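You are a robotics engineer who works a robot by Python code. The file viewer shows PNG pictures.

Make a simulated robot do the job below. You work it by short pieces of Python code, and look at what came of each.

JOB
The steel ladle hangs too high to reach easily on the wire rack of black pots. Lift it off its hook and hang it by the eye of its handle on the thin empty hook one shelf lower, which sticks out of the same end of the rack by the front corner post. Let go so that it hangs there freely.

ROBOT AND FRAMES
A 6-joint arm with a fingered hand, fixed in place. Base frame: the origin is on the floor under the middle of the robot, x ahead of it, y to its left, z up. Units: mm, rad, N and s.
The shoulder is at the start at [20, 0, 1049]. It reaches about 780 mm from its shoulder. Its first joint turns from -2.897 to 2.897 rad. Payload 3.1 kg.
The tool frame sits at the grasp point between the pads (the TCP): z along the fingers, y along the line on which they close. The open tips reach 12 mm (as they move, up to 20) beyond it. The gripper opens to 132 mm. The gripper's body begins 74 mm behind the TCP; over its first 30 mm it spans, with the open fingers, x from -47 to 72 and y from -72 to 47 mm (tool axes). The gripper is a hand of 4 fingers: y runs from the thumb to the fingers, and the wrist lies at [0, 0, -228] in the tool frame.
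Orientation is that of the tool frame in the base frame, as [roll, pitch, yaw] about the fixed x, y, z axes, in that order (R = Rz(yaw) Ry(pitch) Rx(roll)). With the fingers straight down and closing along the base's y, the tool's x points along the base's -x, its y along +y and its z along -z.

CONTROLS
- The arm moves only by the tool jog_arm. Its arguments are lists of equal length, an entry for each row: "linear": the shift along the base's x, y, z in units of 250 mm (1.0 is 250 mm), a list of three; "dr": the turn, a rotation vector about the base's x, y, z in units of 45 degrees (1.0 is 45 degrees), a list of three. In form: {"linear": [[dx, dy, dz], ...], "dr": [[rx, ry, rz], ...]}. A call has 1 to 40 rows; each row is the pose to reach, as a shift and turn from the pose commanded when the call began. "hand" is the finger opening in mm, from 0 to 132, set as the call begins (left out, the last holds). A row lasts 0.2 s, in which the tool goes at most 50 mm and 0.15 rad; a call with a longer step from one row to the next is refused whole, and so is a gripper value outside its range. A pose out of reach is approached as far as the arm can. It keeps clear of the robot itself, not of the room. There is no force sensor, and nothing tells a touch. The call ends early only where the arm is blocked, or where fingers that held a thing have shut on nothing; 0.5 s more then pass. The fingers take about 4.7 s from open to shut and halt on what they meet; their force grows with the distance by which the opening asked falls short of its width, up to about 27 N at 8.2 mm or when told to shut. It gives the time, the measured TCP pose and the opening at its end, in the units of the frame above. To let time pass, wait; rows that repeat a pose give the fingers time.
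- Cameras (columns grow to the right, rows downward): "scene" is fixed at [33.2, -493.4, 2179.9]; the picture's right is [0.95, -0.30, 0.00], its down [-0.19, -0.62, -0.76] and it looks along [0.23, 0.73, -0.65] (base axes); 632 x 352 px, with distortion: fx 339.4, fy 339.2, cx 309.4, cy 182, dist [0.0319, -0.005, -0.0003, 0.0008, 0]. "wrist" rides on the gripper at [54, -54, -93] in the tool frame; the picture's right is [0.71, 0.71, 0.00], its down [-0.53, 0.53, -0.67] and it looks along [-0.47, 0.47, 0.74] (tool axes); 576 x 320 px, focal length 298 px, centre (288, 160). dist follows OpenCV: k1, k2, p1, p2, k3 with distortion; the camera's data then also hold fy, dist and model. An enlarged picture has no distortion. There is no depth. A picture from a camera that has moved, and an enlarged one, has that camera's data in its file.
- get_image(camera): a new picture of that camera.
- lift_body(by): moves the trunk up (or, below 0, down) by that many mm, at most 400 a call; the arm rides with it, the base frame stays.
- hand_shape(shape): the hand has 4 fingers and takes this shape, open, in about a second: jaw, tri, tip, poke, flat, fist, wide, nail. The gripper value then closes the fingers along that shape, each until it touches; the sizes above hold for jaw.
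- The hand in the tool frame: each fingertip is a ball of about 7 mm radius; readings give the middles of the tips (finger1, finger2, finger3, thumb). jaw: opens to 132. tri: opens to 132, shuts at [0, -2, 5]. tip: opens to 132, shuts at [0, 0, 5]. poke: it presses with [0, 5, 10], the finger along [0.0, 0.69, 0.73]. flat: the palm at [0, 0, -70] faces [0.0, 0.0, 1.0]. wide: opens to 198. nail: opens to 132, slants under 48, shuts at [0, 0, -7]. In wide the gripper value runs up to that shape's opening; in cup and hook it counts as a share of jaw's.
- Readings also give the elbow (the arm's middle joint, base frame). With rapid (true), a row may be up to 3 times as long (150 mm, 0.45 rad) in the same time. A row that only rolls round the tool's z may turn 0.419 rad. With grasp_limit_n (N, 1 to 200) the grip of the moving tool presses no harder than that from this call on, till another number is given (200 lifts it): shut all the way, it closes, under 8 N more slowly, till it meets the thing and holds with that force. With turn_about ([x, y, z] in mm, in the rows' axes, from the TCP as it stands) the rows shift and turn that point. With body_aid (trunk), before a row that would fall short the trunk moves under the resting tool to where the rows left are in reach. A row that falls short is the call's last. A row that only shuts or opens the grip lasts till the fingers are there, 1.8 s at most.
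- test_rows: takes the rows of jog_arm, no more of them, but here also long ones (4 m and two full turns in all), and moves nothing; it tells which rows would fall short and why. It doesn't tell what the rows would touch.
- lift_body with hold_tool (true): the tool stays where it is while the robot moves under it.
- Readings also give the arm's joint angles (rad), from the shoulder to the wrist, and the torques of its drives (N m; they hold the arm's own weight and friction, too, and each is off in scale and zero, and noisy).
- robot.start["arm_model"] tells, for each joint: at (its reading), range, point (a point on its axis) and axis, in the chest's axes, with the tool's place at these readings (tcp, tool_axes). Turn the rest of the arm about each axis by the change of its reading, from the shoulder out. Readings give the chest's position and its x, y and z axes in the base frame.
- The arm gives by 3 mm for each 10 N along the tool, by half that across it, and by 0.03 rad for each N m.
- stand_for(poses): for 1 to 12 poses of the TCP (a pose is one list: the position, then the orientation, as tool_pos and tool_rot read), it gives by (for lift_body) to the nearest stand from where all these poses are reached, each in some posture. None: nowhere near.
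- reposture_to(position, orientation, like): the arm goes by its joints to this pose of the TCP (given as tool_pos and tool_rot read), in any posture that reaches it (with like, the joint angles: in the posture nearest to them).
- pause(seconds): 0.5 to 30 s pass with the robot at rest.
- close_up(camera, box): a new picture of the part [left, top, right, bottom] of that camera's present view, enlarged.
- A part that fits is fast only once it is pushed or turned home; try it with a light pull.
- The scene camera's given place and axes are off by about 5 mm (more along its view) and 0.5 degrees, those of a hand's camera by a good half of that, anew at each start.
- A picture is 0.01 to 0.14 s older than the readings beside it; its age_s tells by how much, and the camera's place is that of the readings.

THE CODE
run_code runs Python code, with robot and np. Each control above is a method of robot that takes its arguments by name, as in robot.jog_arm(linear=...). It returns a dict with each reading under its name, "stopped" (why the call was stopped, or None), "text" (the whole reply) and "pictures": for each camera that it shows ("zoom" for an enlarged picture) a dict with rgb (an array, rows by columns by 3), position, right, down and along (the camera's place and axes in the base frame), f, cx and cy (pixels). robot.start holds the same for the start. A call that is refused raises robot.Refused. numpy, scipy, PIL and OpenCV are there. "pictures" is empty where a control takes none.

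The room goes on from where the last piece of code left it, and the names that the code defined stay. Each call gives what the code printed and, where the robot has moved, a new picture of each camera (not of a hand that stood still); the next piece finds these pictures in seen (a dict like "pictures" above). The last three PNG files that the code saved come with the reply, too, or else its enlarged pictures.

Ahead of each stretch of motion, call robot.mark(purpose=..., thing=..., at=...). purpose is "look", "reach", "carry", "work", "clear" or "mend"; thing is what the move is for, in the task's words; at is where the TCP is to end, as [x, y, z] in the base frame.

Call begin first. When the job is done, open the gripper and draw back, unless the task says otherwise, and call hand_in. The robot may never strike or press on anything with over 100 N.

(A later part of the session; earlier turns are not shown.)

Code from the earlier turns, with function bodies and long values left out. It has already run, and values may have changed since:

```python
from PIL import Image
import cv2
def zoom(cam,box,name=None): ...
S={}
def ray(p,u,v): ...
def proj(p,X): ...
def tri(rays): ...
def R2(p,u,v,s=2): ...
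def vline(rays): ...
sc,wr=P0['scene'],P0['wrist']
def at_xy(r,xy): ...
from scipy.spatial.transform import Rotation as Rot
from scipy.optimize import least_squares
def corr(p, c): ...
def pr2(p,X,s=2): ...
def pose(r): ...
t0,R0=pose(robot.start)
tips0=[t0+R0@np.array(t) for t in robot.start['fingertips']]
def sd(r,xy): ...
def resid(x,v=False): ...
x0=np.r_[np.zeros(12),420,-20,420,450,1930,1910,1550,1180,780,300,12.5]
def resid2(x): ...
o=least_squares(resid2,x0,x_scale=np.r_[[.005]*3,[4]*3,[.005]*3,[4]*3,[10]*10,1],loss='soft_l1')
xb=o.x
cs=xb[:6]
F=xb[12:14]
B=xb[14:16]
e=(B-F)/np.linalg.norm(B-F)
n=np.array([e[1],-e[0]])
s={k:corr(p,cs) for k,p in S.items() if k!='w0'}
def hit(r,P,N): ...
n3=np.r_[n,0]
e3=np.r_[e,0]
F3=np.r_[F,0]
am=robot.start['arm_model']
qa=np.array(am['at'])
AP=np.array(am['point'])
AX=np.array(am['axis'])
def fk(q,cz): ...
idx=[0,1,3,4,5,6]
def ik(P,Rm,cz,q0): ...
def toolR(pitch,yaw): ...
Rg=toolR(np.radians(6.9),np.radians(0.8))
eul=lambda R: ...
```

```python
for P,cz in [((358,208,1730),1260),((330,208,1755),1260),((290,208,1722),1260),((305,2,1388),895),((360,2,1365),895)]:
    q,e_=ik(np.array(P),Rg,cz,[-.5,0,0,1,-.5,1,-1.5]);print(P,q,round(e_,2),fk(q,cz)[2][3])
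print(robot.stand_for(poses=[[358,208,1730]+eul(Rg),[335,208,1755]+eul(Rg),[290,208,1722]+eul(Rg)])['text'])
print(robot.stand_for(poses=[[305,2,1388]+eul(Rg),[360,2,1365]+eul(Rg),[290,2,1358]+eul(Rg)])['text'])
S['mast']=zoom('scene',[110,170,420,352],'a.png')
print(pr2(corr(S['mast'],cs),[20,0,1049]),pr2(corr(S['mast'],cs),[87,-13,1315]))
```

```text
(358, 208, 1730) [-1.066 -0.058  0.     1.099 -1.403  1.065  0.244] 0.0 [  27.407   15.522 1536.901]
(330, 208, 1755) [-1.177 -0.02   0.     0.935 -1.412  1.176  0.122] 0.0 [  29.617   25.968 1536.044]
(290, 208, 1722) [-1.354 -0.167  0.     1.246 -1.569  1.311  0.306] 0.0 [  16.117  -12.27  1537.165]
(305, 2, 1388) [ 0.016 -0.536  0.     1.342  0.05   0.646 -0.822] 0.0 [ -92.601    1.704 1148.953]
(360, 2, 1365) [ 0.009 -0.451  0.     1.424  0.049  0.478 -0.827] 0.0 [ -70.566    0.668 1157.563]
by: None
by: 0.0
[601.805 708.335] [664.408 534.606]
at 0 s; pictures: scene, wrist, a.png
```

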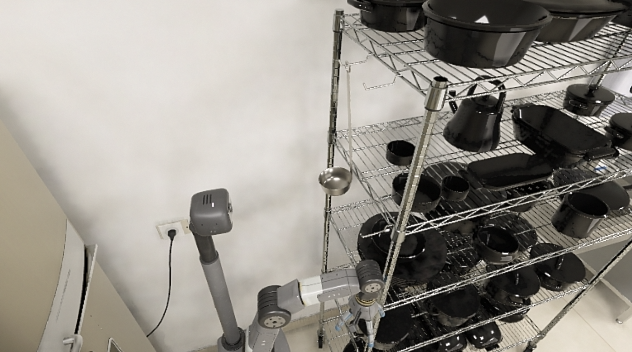

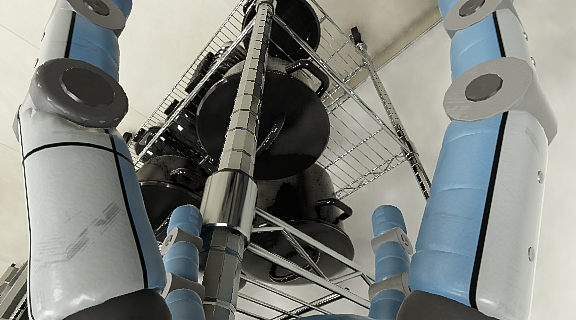

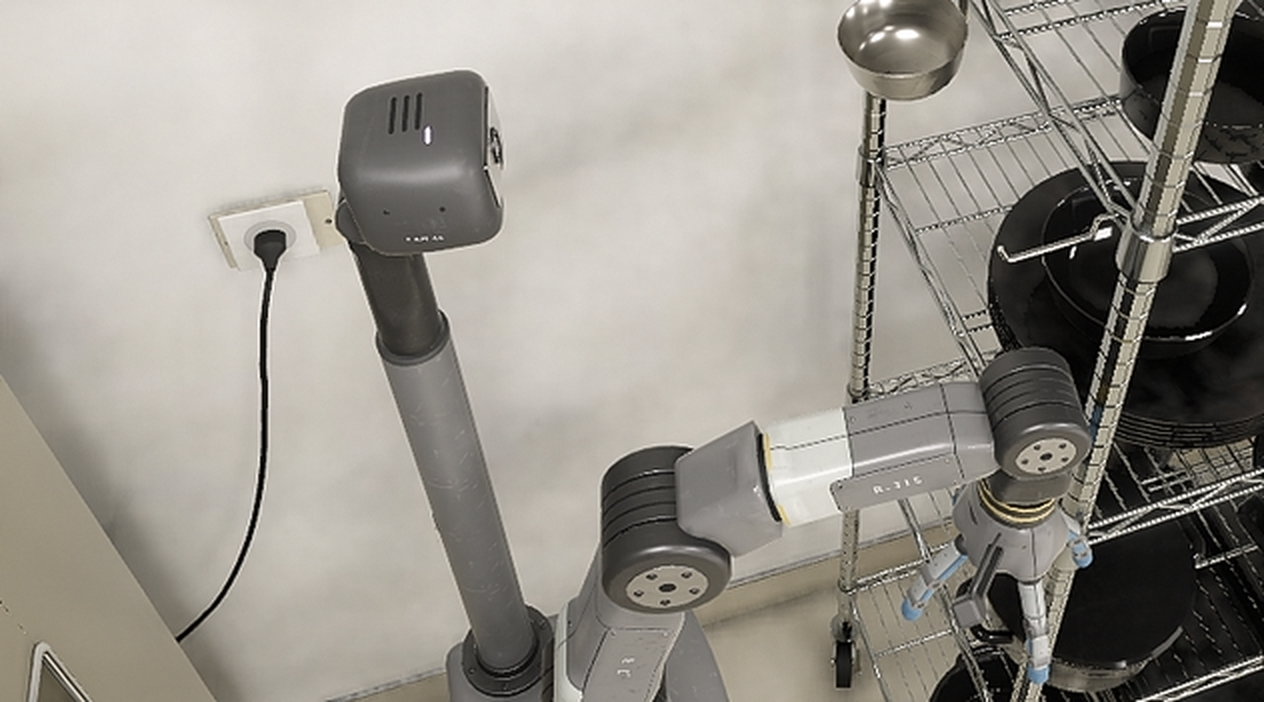

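```python
import time
t=time.time()
for yaw in (0,15,30):
  for z in (1620,1680,1730,1755):
    print(yaw,z,[robot.stand_for(poses=[[x,208,z]+eul(toolR(np.radians(6.9),np.radians(yaw)))])['text'] for x in (290,320,360)])
print(time.time()-t)
def rows(Ps,Rs,P0_,R0_):
    return dict(linear=[list((np.array(P)-P0_)/250) for P in Ps],dr=[list(Rot.from_matrix(R@R0_.T).as_rotvec()/(np.pi/4)) for R in Rs])
print(robot.test_rows(**rows([(300,-70,1200),(290,208,1510)],[R0,Rg],t0,R0))['text'])
```

```text
0 1620 ['by: 200.0', 'by: 200.0', 'by: 200.0']
0 1680 ['by: 200.0', 'by: 200.0', 'by: 200.0']
0 1730 ['by: 200.0', 'by: 200.0', 'by: 200.0']
0 1755 ['by: None', 'by: None', 'by: None']
15 1620 ['by: 200.0', 'by: 200.0', 'by: 200.0']
15 1680 ['by: 200.0', 'by: 200.0', 'by: 200.0']
15 1730 ['by: 200.0', 'by: 200.0', 'by: 200.0']
15 1755 ['by: 200.0', 'by: 200.0', 'by: 200.0']
30 1620 ['by: 200.0', 'by: 200.0', 'by: 200.0']
30 1680 ['by: 200.0', 'by: 200.0', 'by: 200.0']
30 1730 ['by: 200.0', 'by: 200.0', 'by: 200.0']
30 1755 ['by: 200.0', 'by: 200.0', 'by: 200.0']
6.333056688308716
every row is in reach
fingertips at the last pose, as now bent (base frame): [[299.0, 258.0, 1461.0], [287.0, 258.0, 1562.0], [288.0, 157.0, 1562.0], [301.0, 156.0, 1460.0]]
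at 0 s; pictures: scene, wrist
```

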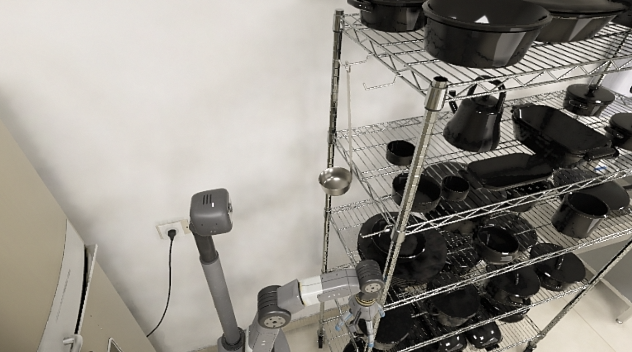

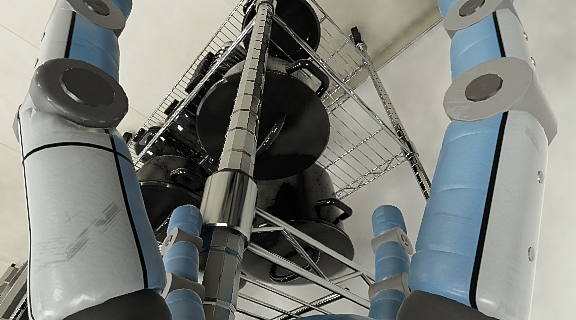

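```python
from scipy.interpolate import CubicSpline,PchipInterpolator
from scipy.spatial.transform import Slerp
def segd(P,a,b):
    a=np.array(a,float);b=np.array(b,float);t=np.clip((P-a)@(b-a)/((b-a)@(b-a)),0,1);return np.linalg.norm(P-(a+np.outer(t,b-a)),axis=1)
OB={'fpost':([*F,0],[*F,1940],16),'bpost':([*B,0],[*B,1940],16),'thook':([324,1.5,1515],[410,2.5,1515],12),'hook2':([324,100,1880],[410,100,1880],12),
    'bowl':([337,208,1530],[338,208,1520],53),'handle':([345,208,1879],[386,208,1537],8)}
for i,z in enumerate((1905,1540,1170,745)): OB['rail%d'%i]=([*F,z],[*B,z],20)
def handpts(P,R,gap):
    L=[];r=gap/2+7
    for d in ([1,0],[0,1],[-1,0],[0,-1]):
        for rr,z,s_ in ((r,5,8),(max(r*.5+33,r-4),-22,11),(r*.2+42,-50,12),(36,-85,13)): L.append([d[0]*rr,d[1]*rr,z,s_])
    L+=[[54,-54,-100,22],[0,0,-110,46],[0,0,-160,40],[0,0,-228,55]]
    L=np.array(L,float);return P+L[:,:3]@R.T,L[:,3]
def check(Ps,Rs,cz,q,gaps,skip=()):
    for P,R,g in zip(Ps,Rs,gaps):
        qn,e_=ik(P,R,cz,q);pts,rad=handpts(P,R,g);J=fk(qn,cz)[2]
        pts=np.r_[pts,[J[3],J[4],(J[4]+J[5])/2]];rad=np.r_[rad,65,50,45]
        d={k:(segd(pts,a,b)-rad-r).min() for k,(a,b,r) in OB.items() if k not in skip};k=min(d,key=d.get)
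        print(np.round(P),np.round(qn[idx],2),'dq %.2f'%abs(qn-q).max(),'e %.1f'%e_,k,round(d[k]),'W',np.round(J[5]));q=qn
    return q
ease=lambda s:s*s*(3-2*s)
def trap(N,a=0.25):
    s=np.linspace(0,1,2001);v=np.minimum(1,np.minimum(s,1-s)/a);c=np.cumsum(v);c/=c[-1];return np.interp(np.arange(1,N+1)/N,s,c)
def bez(C,s):
    from math import comb
    C=np.array(C,float);n=len(C)-1;return np.array([sum(comb(n,i)*u**i*(1-u)**(n-i)*C[i] for i in range(n+1)) for u in s])
R1=toolR(np.radians(-14),np.radians(6));P1=np.array([285,95,1385.])
N=18;ss=trap(N)
Ps=bez([t0,(290,-80,1190),(300,0,1270),P1],ss);Rs=Slerp([0,1],Rot.from_matrix([R0,R1]))(ss**1.35).as_matrix()
q1=check(Ps,Rs,1047.8,qa,np.maximum(64,132-np.arange(N)*4.))
print(np.max([Rot.from_matrix(a@b.T).magnitude() for a,b in zip(Rs[1:],Rs[:-1])]))
print(robot.test_rows(**rows(Ps,Rs,t0,R0))['text'])
print(robot.test_rows(**rows(list(Ps)+[(300,208,1715-208),(358,208,1722-208),(330,208,1748-208),(300,208,1748-208)],list(Rs)+[Rg]*4,t0,R0))['text'])
```

```text
[ 335.  -59. 1188.] [ 0.19  0.13  1.2  -0.    1.82 -1.75] dq 0.00 e 0.0 fpost -2 W [ 335.  -59. 1416.]
[ 332.  -61. 1188.] [ 0.2   0.11  1.22  0.01  1.8  -1.76] dq 0.02 e 0.0 fpost 0 W [ 329.  -62. 1416.]
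[ 327.  -62. 1189.] [ 0.22  0.07  1.26  0.02  1.78 -1.76] dq 0.04 e 0.0 fpost 5 W [ 319.  -66. 1417.]
[ 321.  -62. 1193.] [ 0.24  0.02  1.32  0.05  1.74 -1.76] dq 0.05 e 0.0 fpost 12 W [ 303.  -70. 1420.]
[ 314.  -60. 1198.] [ 0.27 -0.05  1.38  0.1   1.7  -1.76] dq 0.07 e 0.0 fpost 18 W [ 282.  -74. 1424.]
[ 309.  -55. 1207.] [ 0.3  -0.12  1.43  0.15  1.65 -1.75] dq 0.07 e 0.0 fpost 22 W [ 259.  -76. 1428.]
[ 305.  -47. 1217.] [ 0.33 -0.19  1.48  0.21  1.6  -1.72] dq 0.07 e 0.0 fpost 26 W [ 236.  -74. 1433.]
[ 301.  -37. 1230.] [ 0.34 -0.27  1.53  0.27  1.55 -1.69] dq 0.07 e 0.0 fpost 30 W [ 213.  -70. 1437.]
[ 299.  -25. 1244.] [ 0.35 -0.34  1.57  0.32  1.49 -1.64] dq 0.08 e 0.0 fpost 35 W [ 190.  -62. 1441.]
[ 297.  -12. 1260.] [ 0.33 -0.42  1.61  0.36  1.42 -1.58] dq 0.08 e 0.0 fpost 42 W [ 168.  -52. 1444.]
[ 295.    4. 1279.] [ 0.29 -0.5   1.65  0.38  1.34 -1.49] dq 0.09 e 0.0 fpost 51 W [ 146.  -38. 1446.]
[ 293.   21. 1298.] [ 0.19 -0.57  1.69  0.35  1.23 -1.35] dq 0.14 e 0.0 fpost 63 W [ 125.  -21. 1446.]
[ 292.   40. 1320.] [ 0.01 -0.63  1.72  0.21  1.09 -1.11] dq 0.23 e 0.0 fpost 76 W [ 106.   -1. 1446.]
[ 290.   59. 1342.] [-0.31 -0.68  1.74 -0.14  0.98 -0.73] dq 0.39 e 0.0 fpost 92 W [  90.   22. 1444.]
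[ 288.   74. 1360.] [-0.63 -0.68  1.75 -0.54  0.99 -0.32] dq 0.40 e 0.0 thook 97 W [  78.   43. 1443.]
[ 286.   86. 1374.] [-0.85 -0.67  1.75 -0.81  1.06 -0.07] dq 0.27 e 0.0 bowl 85 W [  70.   59. 1441.]
[ 285.   93. 1382.] [-0.96 -0.66  1.75 -0.95  1.11  0.06] dq 0.14 e 0.0 bowl 78 W [  66.   68. 1440.]
[ 285.   95. 1385.] [-1.   -0.65  1.75 -0.99  1.12  0.09] dq 0.04 e 0.0 bowl 76 W [  65.   72. 1440.]
0.1337717448704875
every row is in reach
fingertips at the last pose, as now bent (base frame): [[271.0, 144.0, 1335.0], [296.0, 147.0, 1434.0], [306.0, 46.0, 1434.0], [282.0, 42.0, 1335.0]]
every row is in reach
fingertips at the last pose, as now bent (base frame): [[309.0, 258.0, 1491.0], [297.0, 258.0, 1592.0], [298.0, 157.0, 1592.0], [311.0, 156.0, 1490.0]]
at 0 s; pictures: scene, wrist
```

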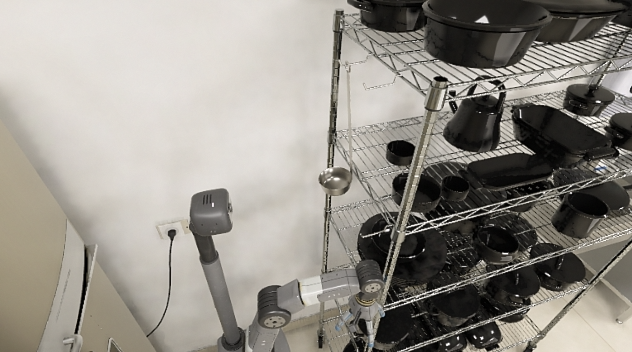

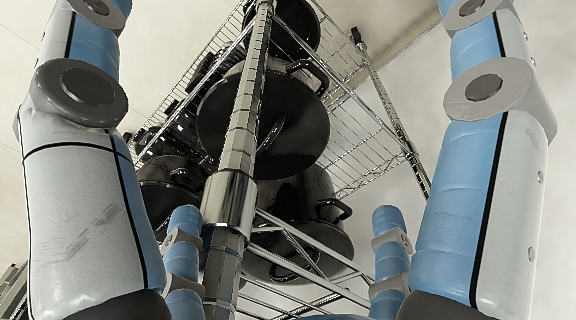

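```python
R1=toolR(np.radians(-25),np.radians(0));P1=np.array([295,105,1380.])
N=18;ss=trap(N)
Ps=bez([t0,(295,-75,1190),(300,70,1250),P1],ss);Rs=Slerp([0,1],Rot.from_matrix([R0,R1]))(ss**1.4).as_matrix()
q1=check(Ps,Rs,1047.8,qa,np.maximum(64,132-np.arange(N)*4.))
print(np.max([Rot.from_matrix(a@b.T).magnitude() for a,b in zip(Rs[1:],Rs[:-1])]))
for dz in range(30,215,30): check([P1+[0,0,dz]],[R1],1047.8+dz,q1,[64])
print(robot.test_rows(**rows(Ps,Rs,t0,R0))['text'])
```

```text
[ 335.  -59. 1188.] [ 0.18  0.13  1.2  -0.    1.82 -1.75] dq 0.00 e 0.0 fpost -3 W [ 335.  -59. 1416.]
[ 332.  -60. 1188.] [ 0.19  0.11  1.22  0.    1.81 -1.76] dq 0.02 e 0.0 fpost 0 W [ 331.  -61. 1416.]
[ 328.  -60. 1189.] [ 0.2   0.08  1.25  0.02  1.79 -1.75] dq 0.04 e 0.0 fpost 3 W [ 322.  -62. 1417.]
[ 322.  -57. 1192.] [ 0.21  0.03  1.3   0.04  1.75 -1.74] dq 0.05 e 0.0 fpost 7 W [ 308.  -63. 1419.]
[ 316.  -51. 1196.] [ 0.22 -0.04  1.36  0.07  1.71 -1.7 ] dq 0.06 e 0.0 fpost 11 W [ 290.  -61. 1423.]
[ 311.  -41. 1203.] [ 0.21 -0.1   1.42  0.1   1.66 -1.65] dq 0.07 e 0.0 fpost 14 W [ 270.  -55. 1427.]
[ 307.  -28. 1212.] [ 0.2  -0.18  1.47  0.13  1.61 -1.58] dq 0.07 e 0.0 fpost 19 W [ 250.  -46. 1432.]
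[ 304.  -13. 1223.] [ 0.16 -0.25  1.51  0.15  1.56 -1.5 ] dq 0.09 e 0.0 fpost 26 W [ 229.  -35. 1437.]
[ 302.    4. 1236.] [ 0.11 -0.31  1.54  0.15  1.5  -1.39] dq 0.11 e 0.0 fpost 36 W [ 208.  -21. 1442.]
[ 300.   21. 1251.] [ 0.03 -0.38  1.57  0.13  1.43 -1.25] dq 0.14 e 0.0 fpost 48 W [ 188.   -5. 1448.]
[ 299.   39. 1268.] [-0.09 -0.43  1.58  0.06  1.36 -1.08] dq 0.17 e 0.0 fpost 62 W [ 168.   13. 1453.]
[ 298.   56. 1288.] [-0.24 -0.47  1.59 -0.06  1.3  -0.87] dq 0.21 e 0.0 fpost 76 W [ 148.   32. 1457.]
[ 297.   72. 1309.] [-0.44 -0.49  1.58 -0.24  1.26 -0.62] dq 0.25 e 0.0 fpost 90 W [ 130.   52. 1462.]
[ 297.   86. 1332.] [-0.64 -0.5   1.56 -0.47  1.26 -0.36] dq 0.26 e 0.0 fpost 103 W [ 113.   71. 1467.]
[ 296.   96. 1352.] [-0.81 -0.48  1.54 -0.66  1.29 -0.16] dq 0.19 e 0.0 bowl 86 W [ 102.   86. 1471.]
[ 295.  101. 1367.] [-0.91 -0.47  1.51 -0.79  1.32 -0.04] dq 0.13 e 0.0 bowl 72 W [  94.   97. 1474.]
[ 295.  104. 1377.] [-0.97 -0.46  1.5  -0.86  1.34  0.02] dq 0.07 e 0.0 bowl 64 W [  90.  103. 1476.]
[ 295.  105. 1380.] [-0.98 -0.45  1.49 -0.88  1.35  0.04] dq 0.02 e 0.0 bowl 62 W [  88.  105. 1476.]
0.1269370358354087
[ 295.  105. 1410.] [-0.98 -0.45  1.49 -0.88  1.35  0.04] dq 0.00 e 0.0 bowl 41 W [  88.  105. 1506.]
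[ 295.  105. 1440.] [-0.98 -0.45  1.49 -0.88  1.35  0.04] dq 0.00 e 0.0 bowl 25 W [  88.  105. 1536.]
[ 295.  105. 1470.] [-0.98 -0.45  1.49 -0.88  1.35  0.04] dq 0.00 e 0.0 bowl 17 W [  88.  105. 1566.]
[ 295.  105. 1500.] [-0.98 -0.45  1.49 -0.88  1.35  0.04] dq 0.00 e 0.0 bowl 18 W [  88.  105. 1596.]
[ 295.  105. 1530.] [-0.98 -0.45  1.49 -0.88  1.35  0.04] dq 0.00 e 0.0 bowl 22 W [  88.  105. 1626.]
[ 295.  105. 1560.] [-0.98 -0.45  1.49 -0.88  1.35  0.04] dq 0.00 e 0.0 bowl 29 W [  88.  105. 1656.]
[ 295.  105. 1590.] [-0.98 -0.45  1.49 -0.88  1.35  0.04] dq 0.00 e 0.0 bowl 35 W [  88.  105. 1686.]
every row is in reach
fingertips at the last pose, as now bent (base frame): [[277.0, 155.0, 1333.0], [320.0, 155.0, 1425.0], [320.0, 54.0, 1425.0], [277.0, 53.0, 1332.0]]
at 0 s; pictures: scene, wrist
```

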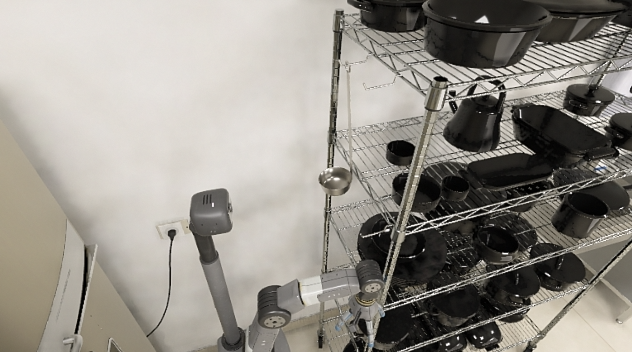

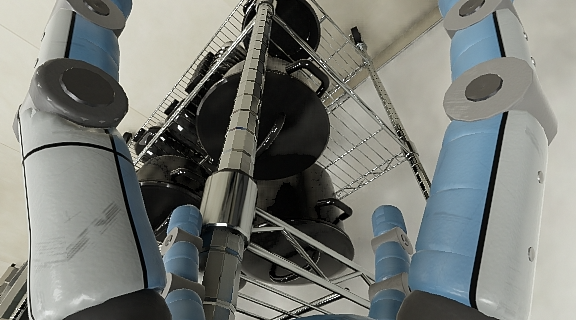

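```python
R1=toolR(np.radians(-27),np.radians(0));P1=np.array([280,95,1380.])
N=18;ss=trap(N)
Ps=bez([t0,(280,-85,1190),(300,65,1250),P1],ss);Rs=Slerp([0,1],Rot.from_matrix([R0,R1]))(ss**1.4).as_matrix()
tr=robot.test_rows(**rows(Ps,Rs,t0,R0))['text'];print(tr)
assert tr.startswith('every')
robot.mark(purpose='reach',thing='steel ladle',at=[358,208,1722])
r1=robot.jog_arm(**rows(Ps,Rs,t0,R0),hand=64);print(r1['text'])
```

```text
every row is in reach
fingertips at the last pose, as now bent (base frame): [[260.0, 145.0, 1333.0], [306.0, 145.0, 1424.0], [306.0, 44.0, 1424.0], [260.0, 43.0, 1333.0]]
t: 4.7
tool_pos: [279.4, 94.3, 1379.8]
tool_rot: [2.194, 0.681, 1.991]
finger_gap: 63.8
shape: jaw
fingertips: [[39.0, -0.4, 4.7], [-0.1, 38.3, 5.2], [-39.1, -0.4, 5.0], [0.0, -37.9, 5.0]]
joint angles: [-1.035, -0.487, 0.0, 1.475, -0.885, 1.44, 0.028]
joint torques: [0.1, -0.27, 0.18, -3.05, -0.37, -0.46, -0.03]
elbow: [-30.3, -84.9, 1308.3]
joints allow a turn about the tool's z of: [2.967, -2.967]
trunk travel left (down, up): [-173.0, 213.0]
chest position: [-0.4, 0.7, 1047.8]
chest axes: [[1.0, 0.0, -0.0002], [0.0, 1.0, -0.0007], [0.0002, 0.0007, 1.0]]
at 5 s; pictures: scene, wrist
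```

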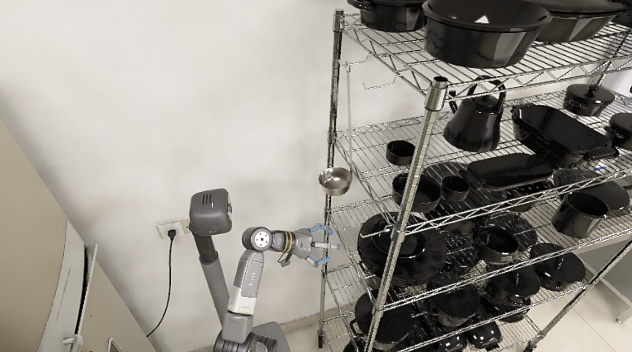

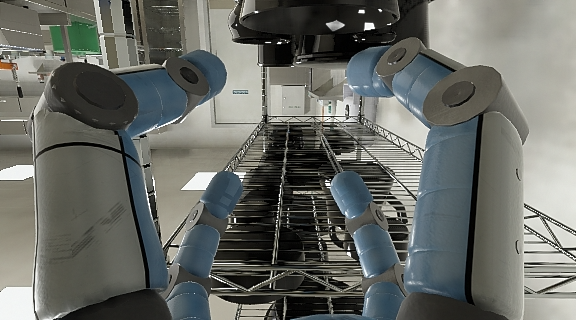

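```python
W1=dict(seen['wrist']);SC1=dict(seen['scene'])
def overlay(p,lines,name,s=2):
    im=cv2.resize(np.ascontiguousarray(p['rgb']),None,fx=s,fy=s,interpolation=cv2.INTER_CUBIC)
    for L in lines:
        uv=[pr2(p,X,s) for X in L]
        for a in uv: cv2.circle(im,tuple(np.round(a).astype(int).tolist()),3,(255,0,0),1)
        for a,b in zip(uv[:-1],uv[1:]): cv2.line(im,tuple(np.round(a).astype(int).tolist()),tuple(np.round(b).astype(int).tolist()),(255,0,0),1)
    Image.fromarray(im).save(name)
TH=np.array([[412.4,2.8,1525.2],[397.5,2.6,1526.7],[394.5,2.5,1510],[334.5,1.4,1507.3],[326.4,1.3,1521.9]])
overlay(W1,[[[*F,1300],[*F,1557]],[[*F,1552],[*B,1552]],[[*F,1521],[*B,1521]],TH],'a.png')
S['w1']=zoom('wrist',[190,210,390,320],'b.png')
S['hand1']=zoom('scene',[270,220,360,270],'c.png')
t1,Rm1=pose(r1);print([pr2(corr(S['hand1'],cs),t1+Rm1@np.array(t)) for t in r1['fingertips']])
```

```text
[array([732.93 , 358.792]), array([853.697, 186.433]), array([944.943, 383.622]), array([819.444, 551.967])]
at 5 s; pictures: a.png, b.png, c.png
```

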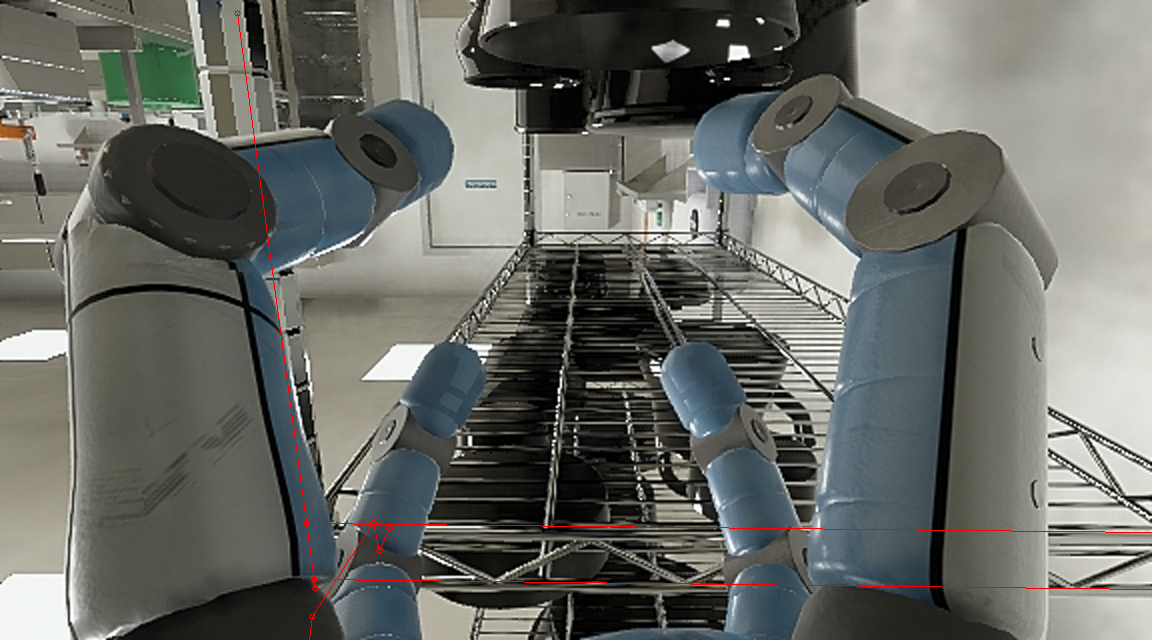

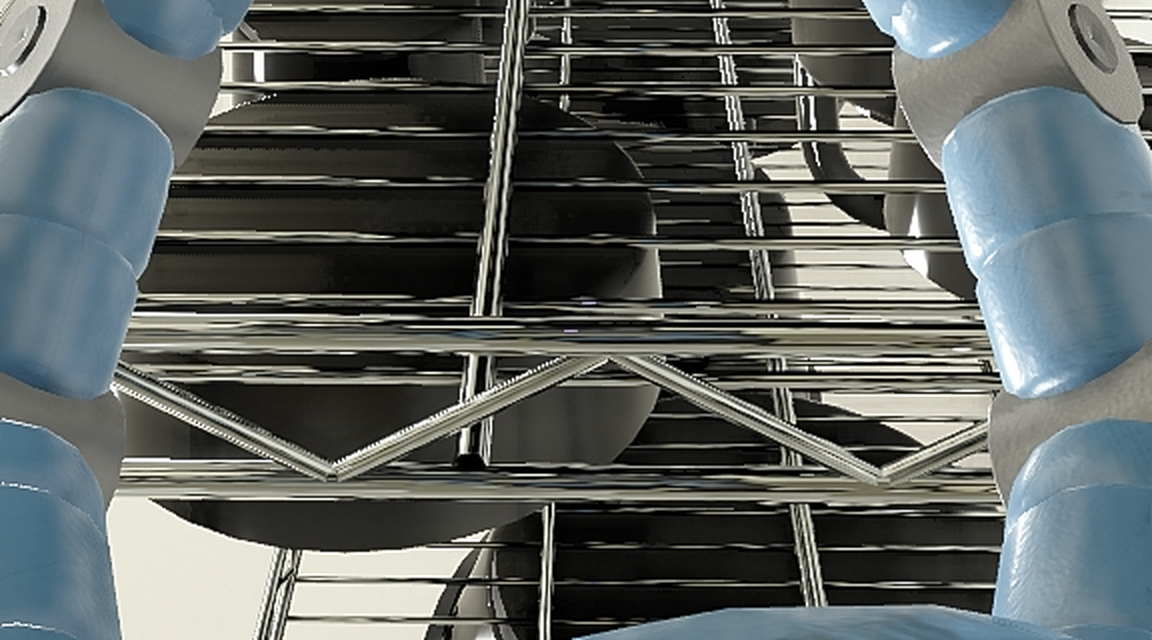

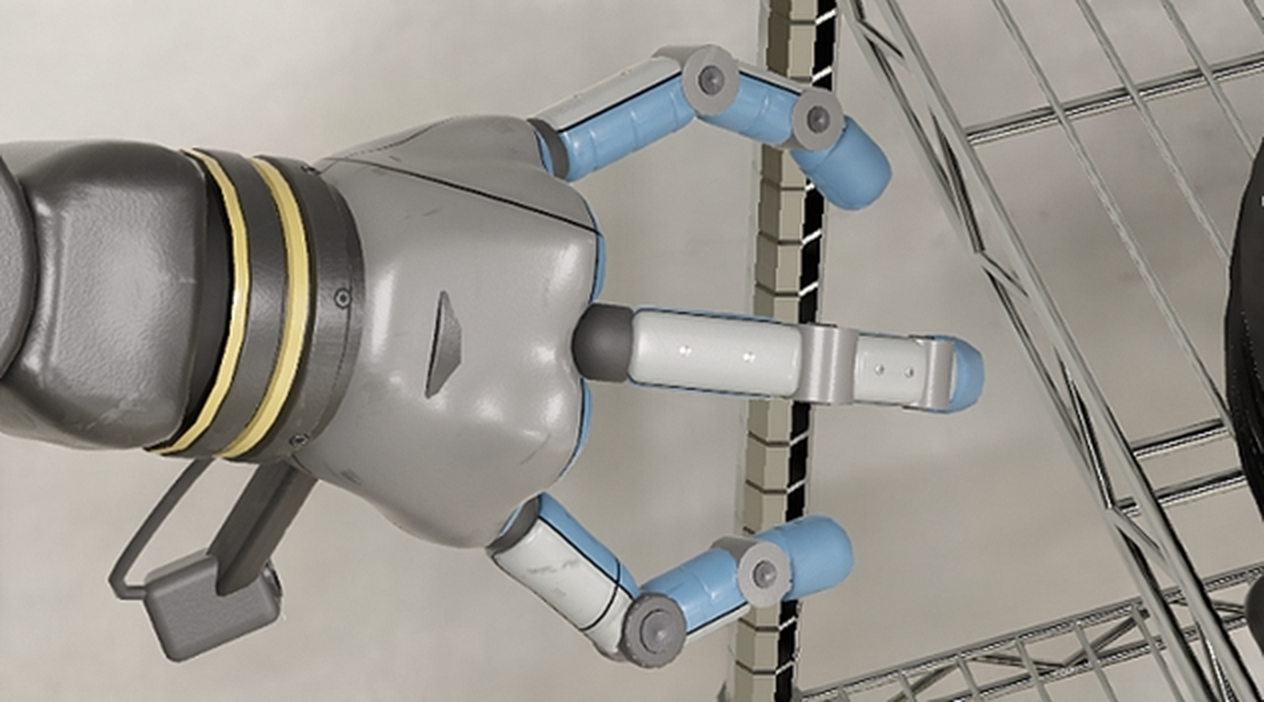

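```python
for dz in range(60,215,30): check([P1+[0,0,dz]],[R1],1047.8+dz,np.array(r1['joint angles']),[64])
r2=robot.lift_body(by=208);print(r2['text'])
```

```text
[ 280.   95. 1440.] [-1.02 -0.48  1.47 -0.87  1.43  0.02] dq 0.01 e 0.0 bowl 40 W [  77.   95. 1543.]
[ 280.   95. 1470.] [-1.02 -0.48  1.47 -0.87  1.43  0.02] dq 0.01 e 0.0 bowl 33 W [  77.   95. 1573.]
[ 280.   95. 1500.] [-1.02 -0.48  1.47 -0.87  1.43  0.02] dq 0.01 e 0.0 bowl 33 W [  77.   95. 1603.]
[ 280.   95. 1530.] [-1.02 -0.48  1.47 -0.87  1.43  0.02] dq 0.01 e 0.0 bowl 36 W [  77.   95. 1633.]
[ 280.   95. 1560.] [-1.02 -0.48  1.47 -0.87  1.43  0.02] dq 0.01 e 0.0 bowl 46 W [  77.   95. 1663.]
[ 280.   95. 1590.] [-1.02 -0.48  1.47 -0.87  1.43  0.02] dq 0.01 e 0.0 bowl 51 W [  77.   95. 1693.]
t: 7.8
tool_pos: [279.3, 93.9, 1587.2]
tool_rot: [2.19, 0.681, 1.993]
finger_gap: 63.8
shape: jaw
fingertips: [[39.0, -0.4, 4.7], [-0.1, 38.3, 5.2], [-39.1, -0.4, 5.0], [0.0, -37.9, 5.0]]
joint angles: [-1.035, -0.49, 0.0, 1.48, -0.885, 1.436, 0.03]
joint torques: [0.07, 0.43, 0.16, -3.18, -0.37, -0.4, -0.04]
elbow: [-29.6, -84.9, 1513.6]
trunk travel left (down, up): [-381.0, 5.0]
chest position: [1.1, 0.8, 1255.8]
chest axes: [[1.0, 0.0, -0.0001], [0.0, 1.0, -0.0007], [0.0001, 0.0007, 1.0]]
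at 8 s; pictures: scene, wrist
```

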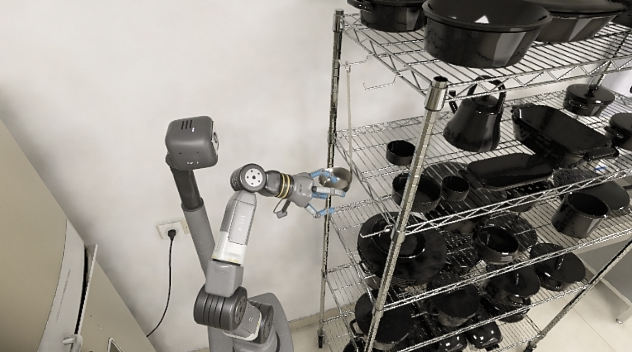

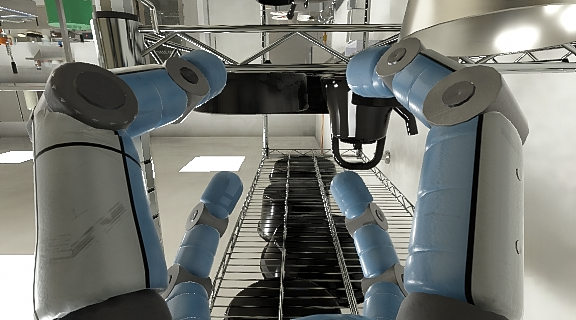

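```python
W2=dict(seen['wrist']);SC2=dict(seen['scene'])
overlay(W2,[[[*F,1500],[*F,1557]],[[*F,1552],[*B,1552]],[[*F,1521],[*B,1521]],TH],'a.png')
S['w2']=zoom('wrist',[60,0,260,110],'b.png')
S['hand2']=zoom('scene',[275,163,375,220],'c.png')
t2,Rm2=pose(r2);print([pr2(corr(S['hand2'],cs),t2+Rm2@np.array(t)) for t in r2['fingertips']])
print('head',tri([ray(corr(sc,cs),211,211),ray(corr(sc,cs),192,142)]))
P2=P1+[0,0,208];P3=np.array([312,208,1716.])
N=12;ss=trap(N,.3)
Ps=bez([P2,(270,150,1680),(280,208,1712),P3],ss);Rs=Slerp([0,1],Rot.from_matrix([R1,Rg]))(ss).as_matrix()
check(Ps,Rs,1255.8,np.array(r2['joint angles']),[64]*N)
print(robot.test_rows(**rows(Ps,Rs,P2,R1))['text'])
```

```text
[array([627.406, 407.815]), array([749.691, 215.034]), array([845.837, 384.772]), array([717.455, 575.781])]
head (array([  31.439, -494.952, 2178.615]), [np.float64(1.7146465973459028e-12), np.float64(1.80502093473272e-12)])
[ 280.   98. 1593.] [-1.04 -0.47  1.45 -0.9   1.44  0.03] dq 0.03 e 0.0 bowl 50 W [  75.   98. 1694.]
[ 278.  106. 1606.] [-1.11 -0.44  1.4  -0.95  1.48  0.05] dq 0.06 e 0.0 bowl 49 W [  71.  106. 1701.]
[ 277.  120. 1625.] [-1.2  -0.38  1.32 -1.04  1.52  0.07] dq 0.09 e 0.0 bowl 51 W [  65.  119. 1710.]
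[ 276.  138. 1649.] [-1.28 -0.31  1.23 -1.14  1.54  0.08] dq 0.10 e 0.0 bowl 58 W [  60.  137. 1719.]
[ 277.  156. 1669.] [-1.33 -0.24  1.15 -1.23  1.54  0.09] dq 0.08 e 0.0 handle 66 W [  56.  155. 1724.]
[ 280.  172. 1685.] [-1.36 -0.19  1.1  -1.3   1.51  0.1 ] dq 0.07 e 0.0 handle 59 W [  56.  171. 1725.]
[ 285.  186. 1698.] [-1.36 -0.15  1.08 -1.35  1.46  0.12] dq 0.06 e 0.0 handle 55 W [  58.  184. 1721.]
[ 291.  197. 1707.] [-1.34 -0.13  1.1  -1.41  1.4   0.16] dq 0.06 e 0.0 handle 51 W [  64.  195. 1714.]
[ 299.  204. 1712.] [-1.31 -0.13  1.15 -1.45  1.33  0.22] dq 0.07 e 0.0 handle 47 W [  71.  202. 1705.]
[ 306.  207. 1715.] [-1.28 -0.14  1.19 -1.49  1.27  0.27] dq 0.06 e 0.0 handle 43 W [  79.  204. 1696.]
[ 310.  208. 1716.] [-1.26 -0.15  1.23 -1.52  1.24  0.3 ] dq 0.04 e 0.0 handle 39 W [  84.  205. 1691.]
[ 312.  208. 1716.] [-1.25 -0.15  1.24 -1.52  1.22  0.31] dq 0.01 e 0.0 handle 38 W [  86.  205. 1689.]
would fall short: row 5, 6, 7, 8 (row 5: the arm would meet the robot's body; short by 15.0 mm and 0.035 rad; another posture of the arm reaches the last pose; with body_aid the robot looks for a place from which the rows are in reach)
fingertips at the last pose, as now bent (base frame): [[319.0, 235.0, 1689.0], [312.0, 234.0, 1743.0], [313.0, 180.0, 1744.0], [320.0, 181.0, 1690.0]]
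at 8 s; pictures: scene, wrist, a.png, b.png, c.png
```

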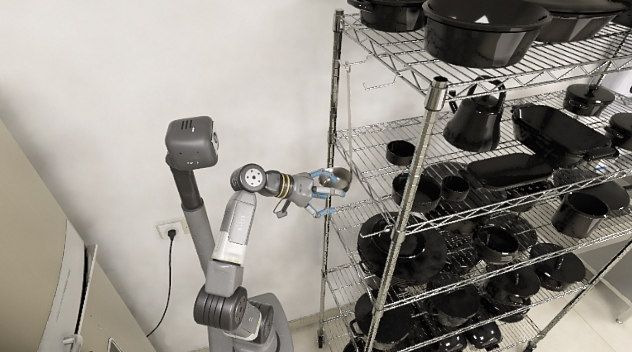

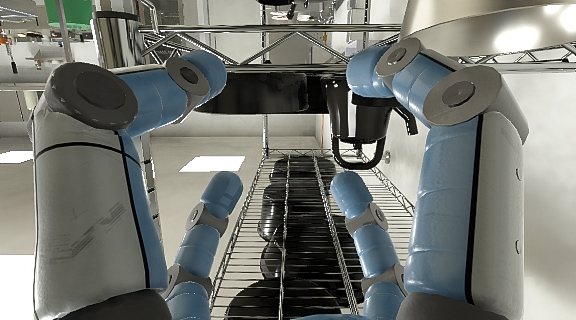

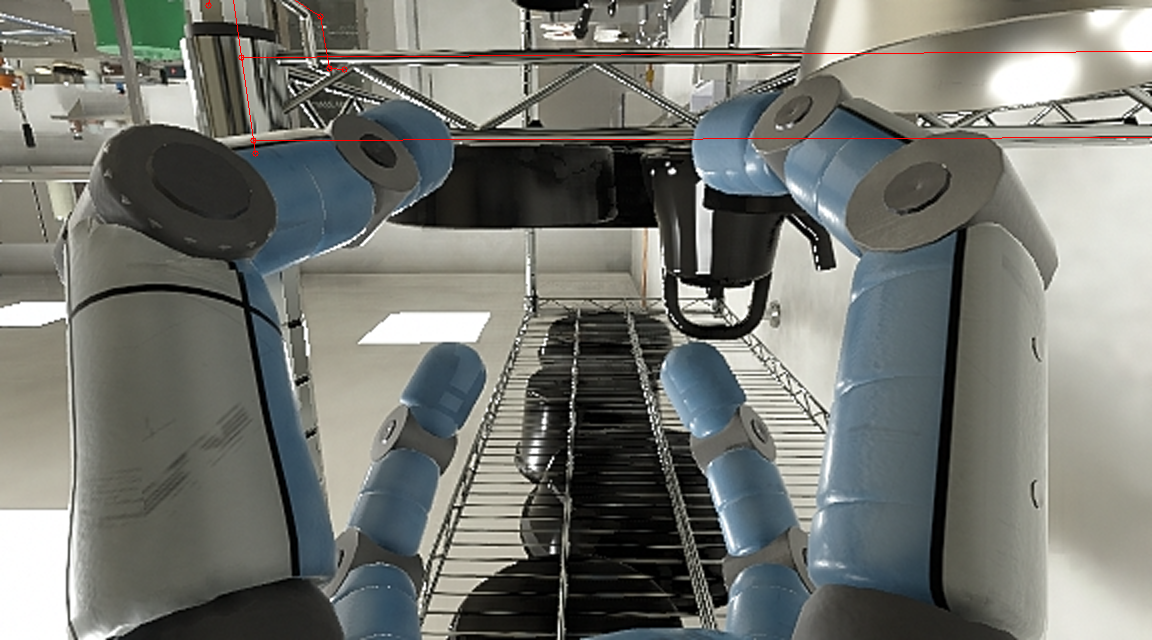

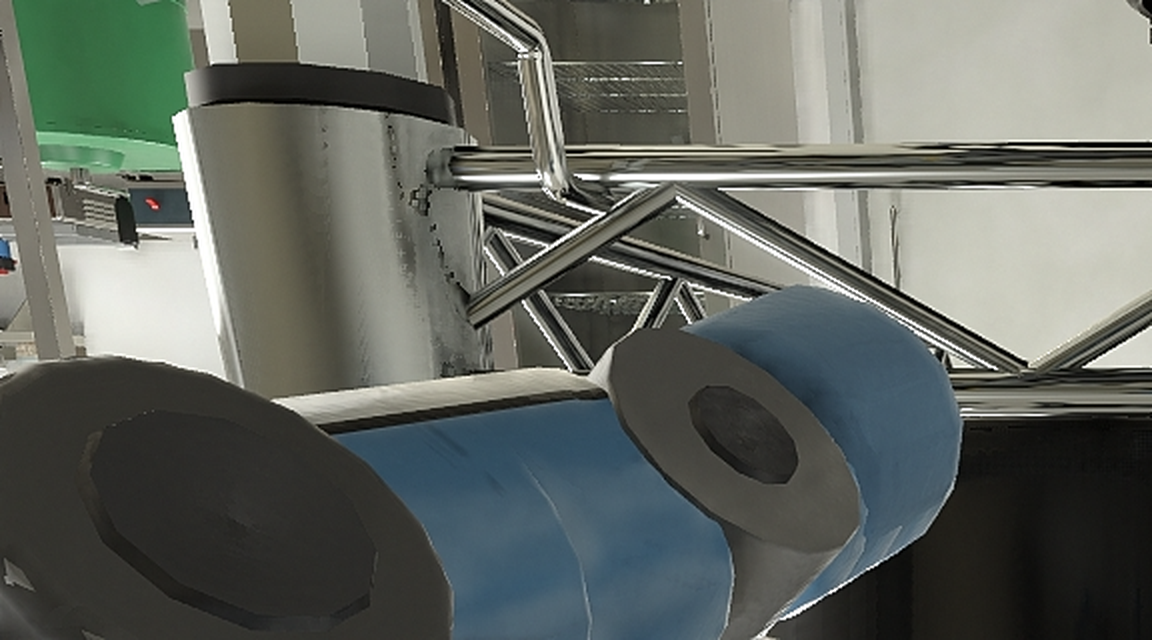

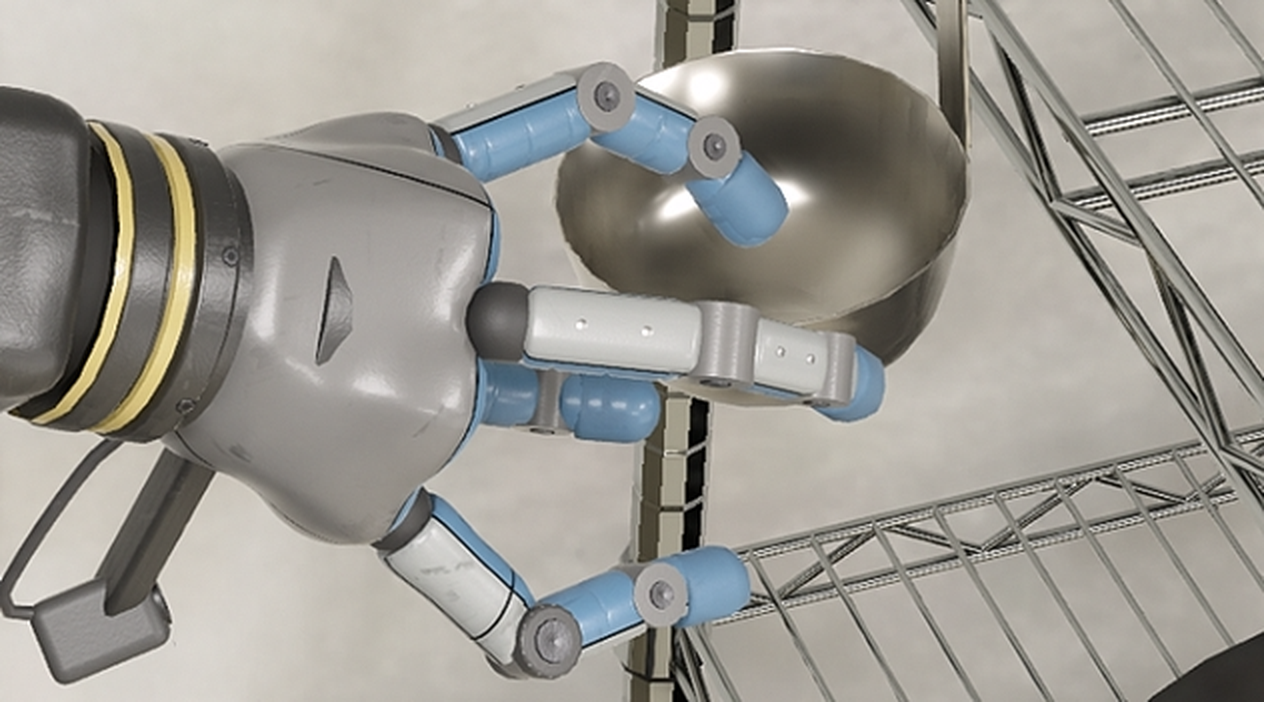

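```python
o1=ray(corr(sc,cs),211,211);o2=ray(corr(sc,cs),192,142);print('head',tri([(o1[0]+[0,0,208],o1[1]),o2]))
print('bend',tri([R2(corr(S['hook'],cs),618,325),R2(corr(S['w2'],xb[6:12]),533,47)]))
P3=np.array([318,205,1714.])
N=12;ss=trap(N,.3)
Ps=bez([P2,(305,125,1640),(300,200,1705),P3],ss);Rs=Slerp([0,1],Rot.from_matrix([R1,Rg]))(ss).as_matrix()
check(Ps,Rs,1255.8,np.array(r2['joint angles']),[64]*N)
print(robot.test_rows(**rows(Ps,Rs,P2,R1))['text'])
print(robot.test_rows(**rows(list(Ps)+[(360,205,1720),(335,205,1746),(312,205,1746)],list(Rs)+[Rg]*3,P2,R1))['text'])
```

```text
head (array([ -22.189,  149.089, 1772.454]), [np.float64(0.8380816627718564), np.float64(0.8380816627718319)])
bend (array([ 392.282,   -0.588, 1512.789]), [np.float64(0.9237285831259978), np.float64(0.923728583125819)])
[ 281.   97. 1591.] [-1.03 -0.47  1.47 -0.88  1.42  0.02] dq 0.02 e 0.0 bowl 50 W [  77.   96. 1692.]
[ 285.  102. 1598.] [-1.04 -0.46  1.45 -0.92  1.42  0.04] dq 0.03 e 0.0 bowl 46 W [  78.  101. 1694.]
[ 289.  111. 1612.] [-1.08 -0.42  1.41 -0.97  1.41  0.06] dq 0.06 e 0.0 bowl 42 W [  78.  111. 1697.]
[ 294.  126. 1630.] [-1.13 -0.37  1.36 -1.06  1.4   0.09] dq 0.08 e 0.0 bowl 41 W [  78.  125. 1701.]
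[ 298.  143. 1649.] [-1.18 -0.32  1.31 -1.14  1.39  0.11] dq 0.08 e 0.0 bowl 46 W [  77.  141. 1705.]
[ 302.  159. 1667.] [-1.22 -0.26  1.25 -1.22  1.37  0.14] dq 0.08 e 0.0 handle 43 W [  77.  158. 1707.]
[ 305.  175. 1683.] [-1.24 -0.21  1.21 -1.29  1.35  0.16] dq 0.07 e 0.0 handle 37 W [  78.  173. 1707.]
[ 308.  189. 1697.] [-1.25 -0.18  1.19 -1.36  1.31  0.2 ] dq 0.07 e 0.0 handle 35 W [  80.  186. 1704.]
[ 311.  199. 1707.] [-1.25 -0.16  1.2  -1.43  1.27  0.24] dq 0.06 e 0.0 handle 34 W [  84.  196. 1699.]
[ 315.  203. 1712.] [-1.24 -0.15  1.22 -1.47  1.23  0.28] dq 0.05 e 0.0 handle 34 W [  88.  200. 1693.]
[ 317.  205. 1714.] [-1.23 -0.16  1.25 -1.5   1.2   0.31] dq 0.03 e 0.0 handle 33 W [  91.  202. 1688.]
[ 318.  205. 1714.] [-1.22 -0.16  1.26 -1.51  1.2   0.32] dq 0.01 e 0.0 handle 33 W [  92.  202. 1687.]
every row is in reach
fingertips at the last pose, as now bent (base frame): [[325.0, 232.0, 1687.0], [318.0, 231.0, 1741.0], [319.0, 177.0, 1742.0], [326.0, 178.0, 1688.0]]
every row is in reach
fingertips at the last pose, as now bent (base frame): [[319.0, 232.0, 1719.0], [312.0, 231.0, 1773.0], [313.0, 177.0, 1774.0], [320.0, 178.0, 1720.0]]
at 8 s; pictures: scene, wrist
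```

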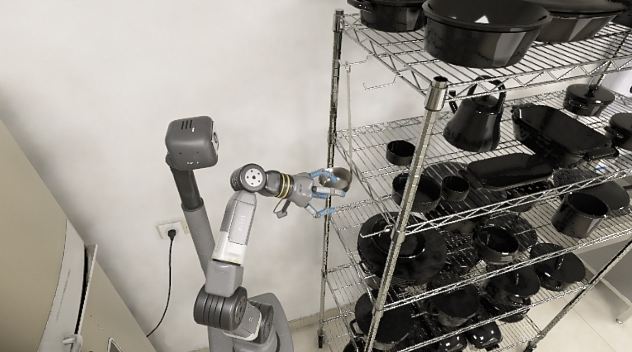

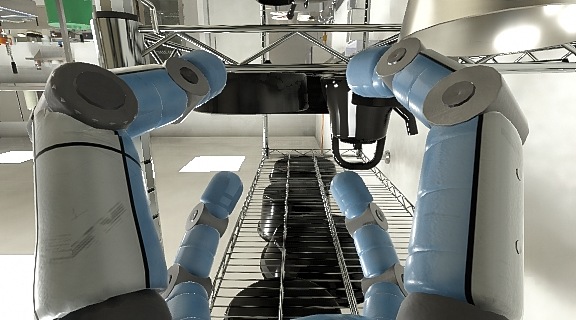

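```python
r3=robot.jog_arm(**rows(Ps,Rs,P2,R1),hand=56);print(r3['text'])
CP,CR=P3.copy(),Rg.copy()
```

```text
t: 10.9
tool_pos: [318.2, 205.2, 1714.9]
tool_rot: [1.407, 0.782, 1.467]
finger_gap: 56.2
shape: jaw
fingertips: [[35.3, 0.9, 4.5], [0.5, 34.8, 5.3], [-35.6, -0.8, 5.2], [-0.9, -34.6, 4.8]]
joint angles: [-1.234, -0.162, 0.0, 1.248, -1.511, 1.208, 0.309]
joint torques: [-0.19, -2.98, 0.15, -3.48, -0.51, -0.31, -0.03]
elbow: [14.9, -11.1, 1530.6]
joints allow a turn about the tool's z of: [2.618, -3.316]
trunk travel left (down, up): [-381.0, 5.0]
chest position: [1.3, 1.3, 1255.6]
chest axes: [[1.0, 0.0, -0.0003], [0.0, 1.0, -0.001], [0.0003, 0.001, 1.0]]
at 11 s; pictures: scene, wrist
```

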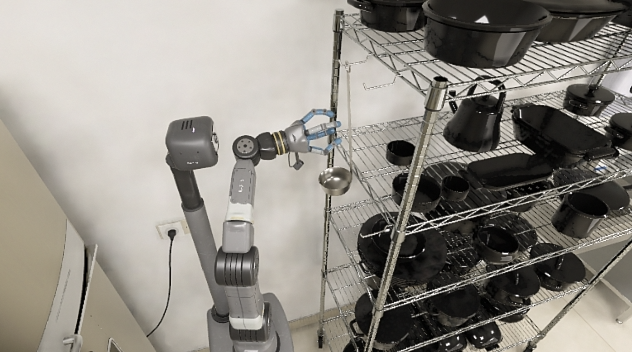

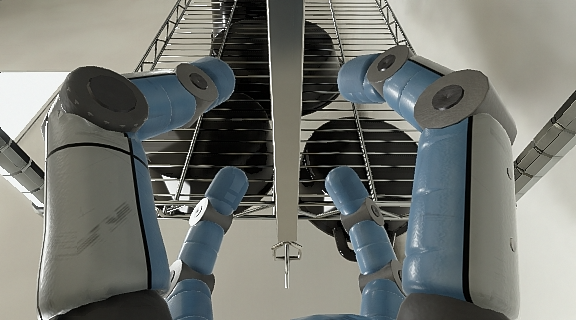

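```python
W3=dict(seen['wrist']);SC3=dict(seen['scene'])
S['w3']=zoom('wrist',[215,215,359,295],'a.png')
S['w3b']=zoom('wrist',[108,30,468,230],'b.png')
S['hand3']=zoom('scene',[280,103,380,160],'c.png')
t3,Rm3=pose(r3);print([pr2(corr(S['hand3'],cs),t3+Rm3@np.array(t)) for t in r3['fingertips']])
print([pr2(S['w3b'],t3+Rm3@np.array(t)) for t in r3['fingertips']])
for W,r in((wr,robot.start),(W1,r1),(W2,r2),(W3,r3)):
    t,R=pose(r);print(R.T@(W['position']-t),R.T@W['along'],R.T@W['right'])
```

```text
[array([654.895, 327.29 ]), array([645.482, 133.949]), array([735.1  , 252.738]), array([743.269, 448.665])]
[array([798.051, 201.159]), array([742.306, 490.312]), array([402.157, 492.563]), array([355.631, 203.891])]
[ 54.36  -53.286 -91.614] [-0.473  0.473  0.744] [0.708 0.707 0.   ]
[ 53.149 -54.48  -94.456] [-0.47   0.475  0.744] [ 0.707  0.707 -0.004]
[ 55.063 -54.839 -93.279] [-0.472  0.471  0.745] [0.707 0.707 0.   ]
[ 55.96  -55.57  -93.055] [-0.473  0.472  0.744] [ 0.707  0.707 -0.   ]
at 11 s; pictures: a.png, b.png, c.png
```

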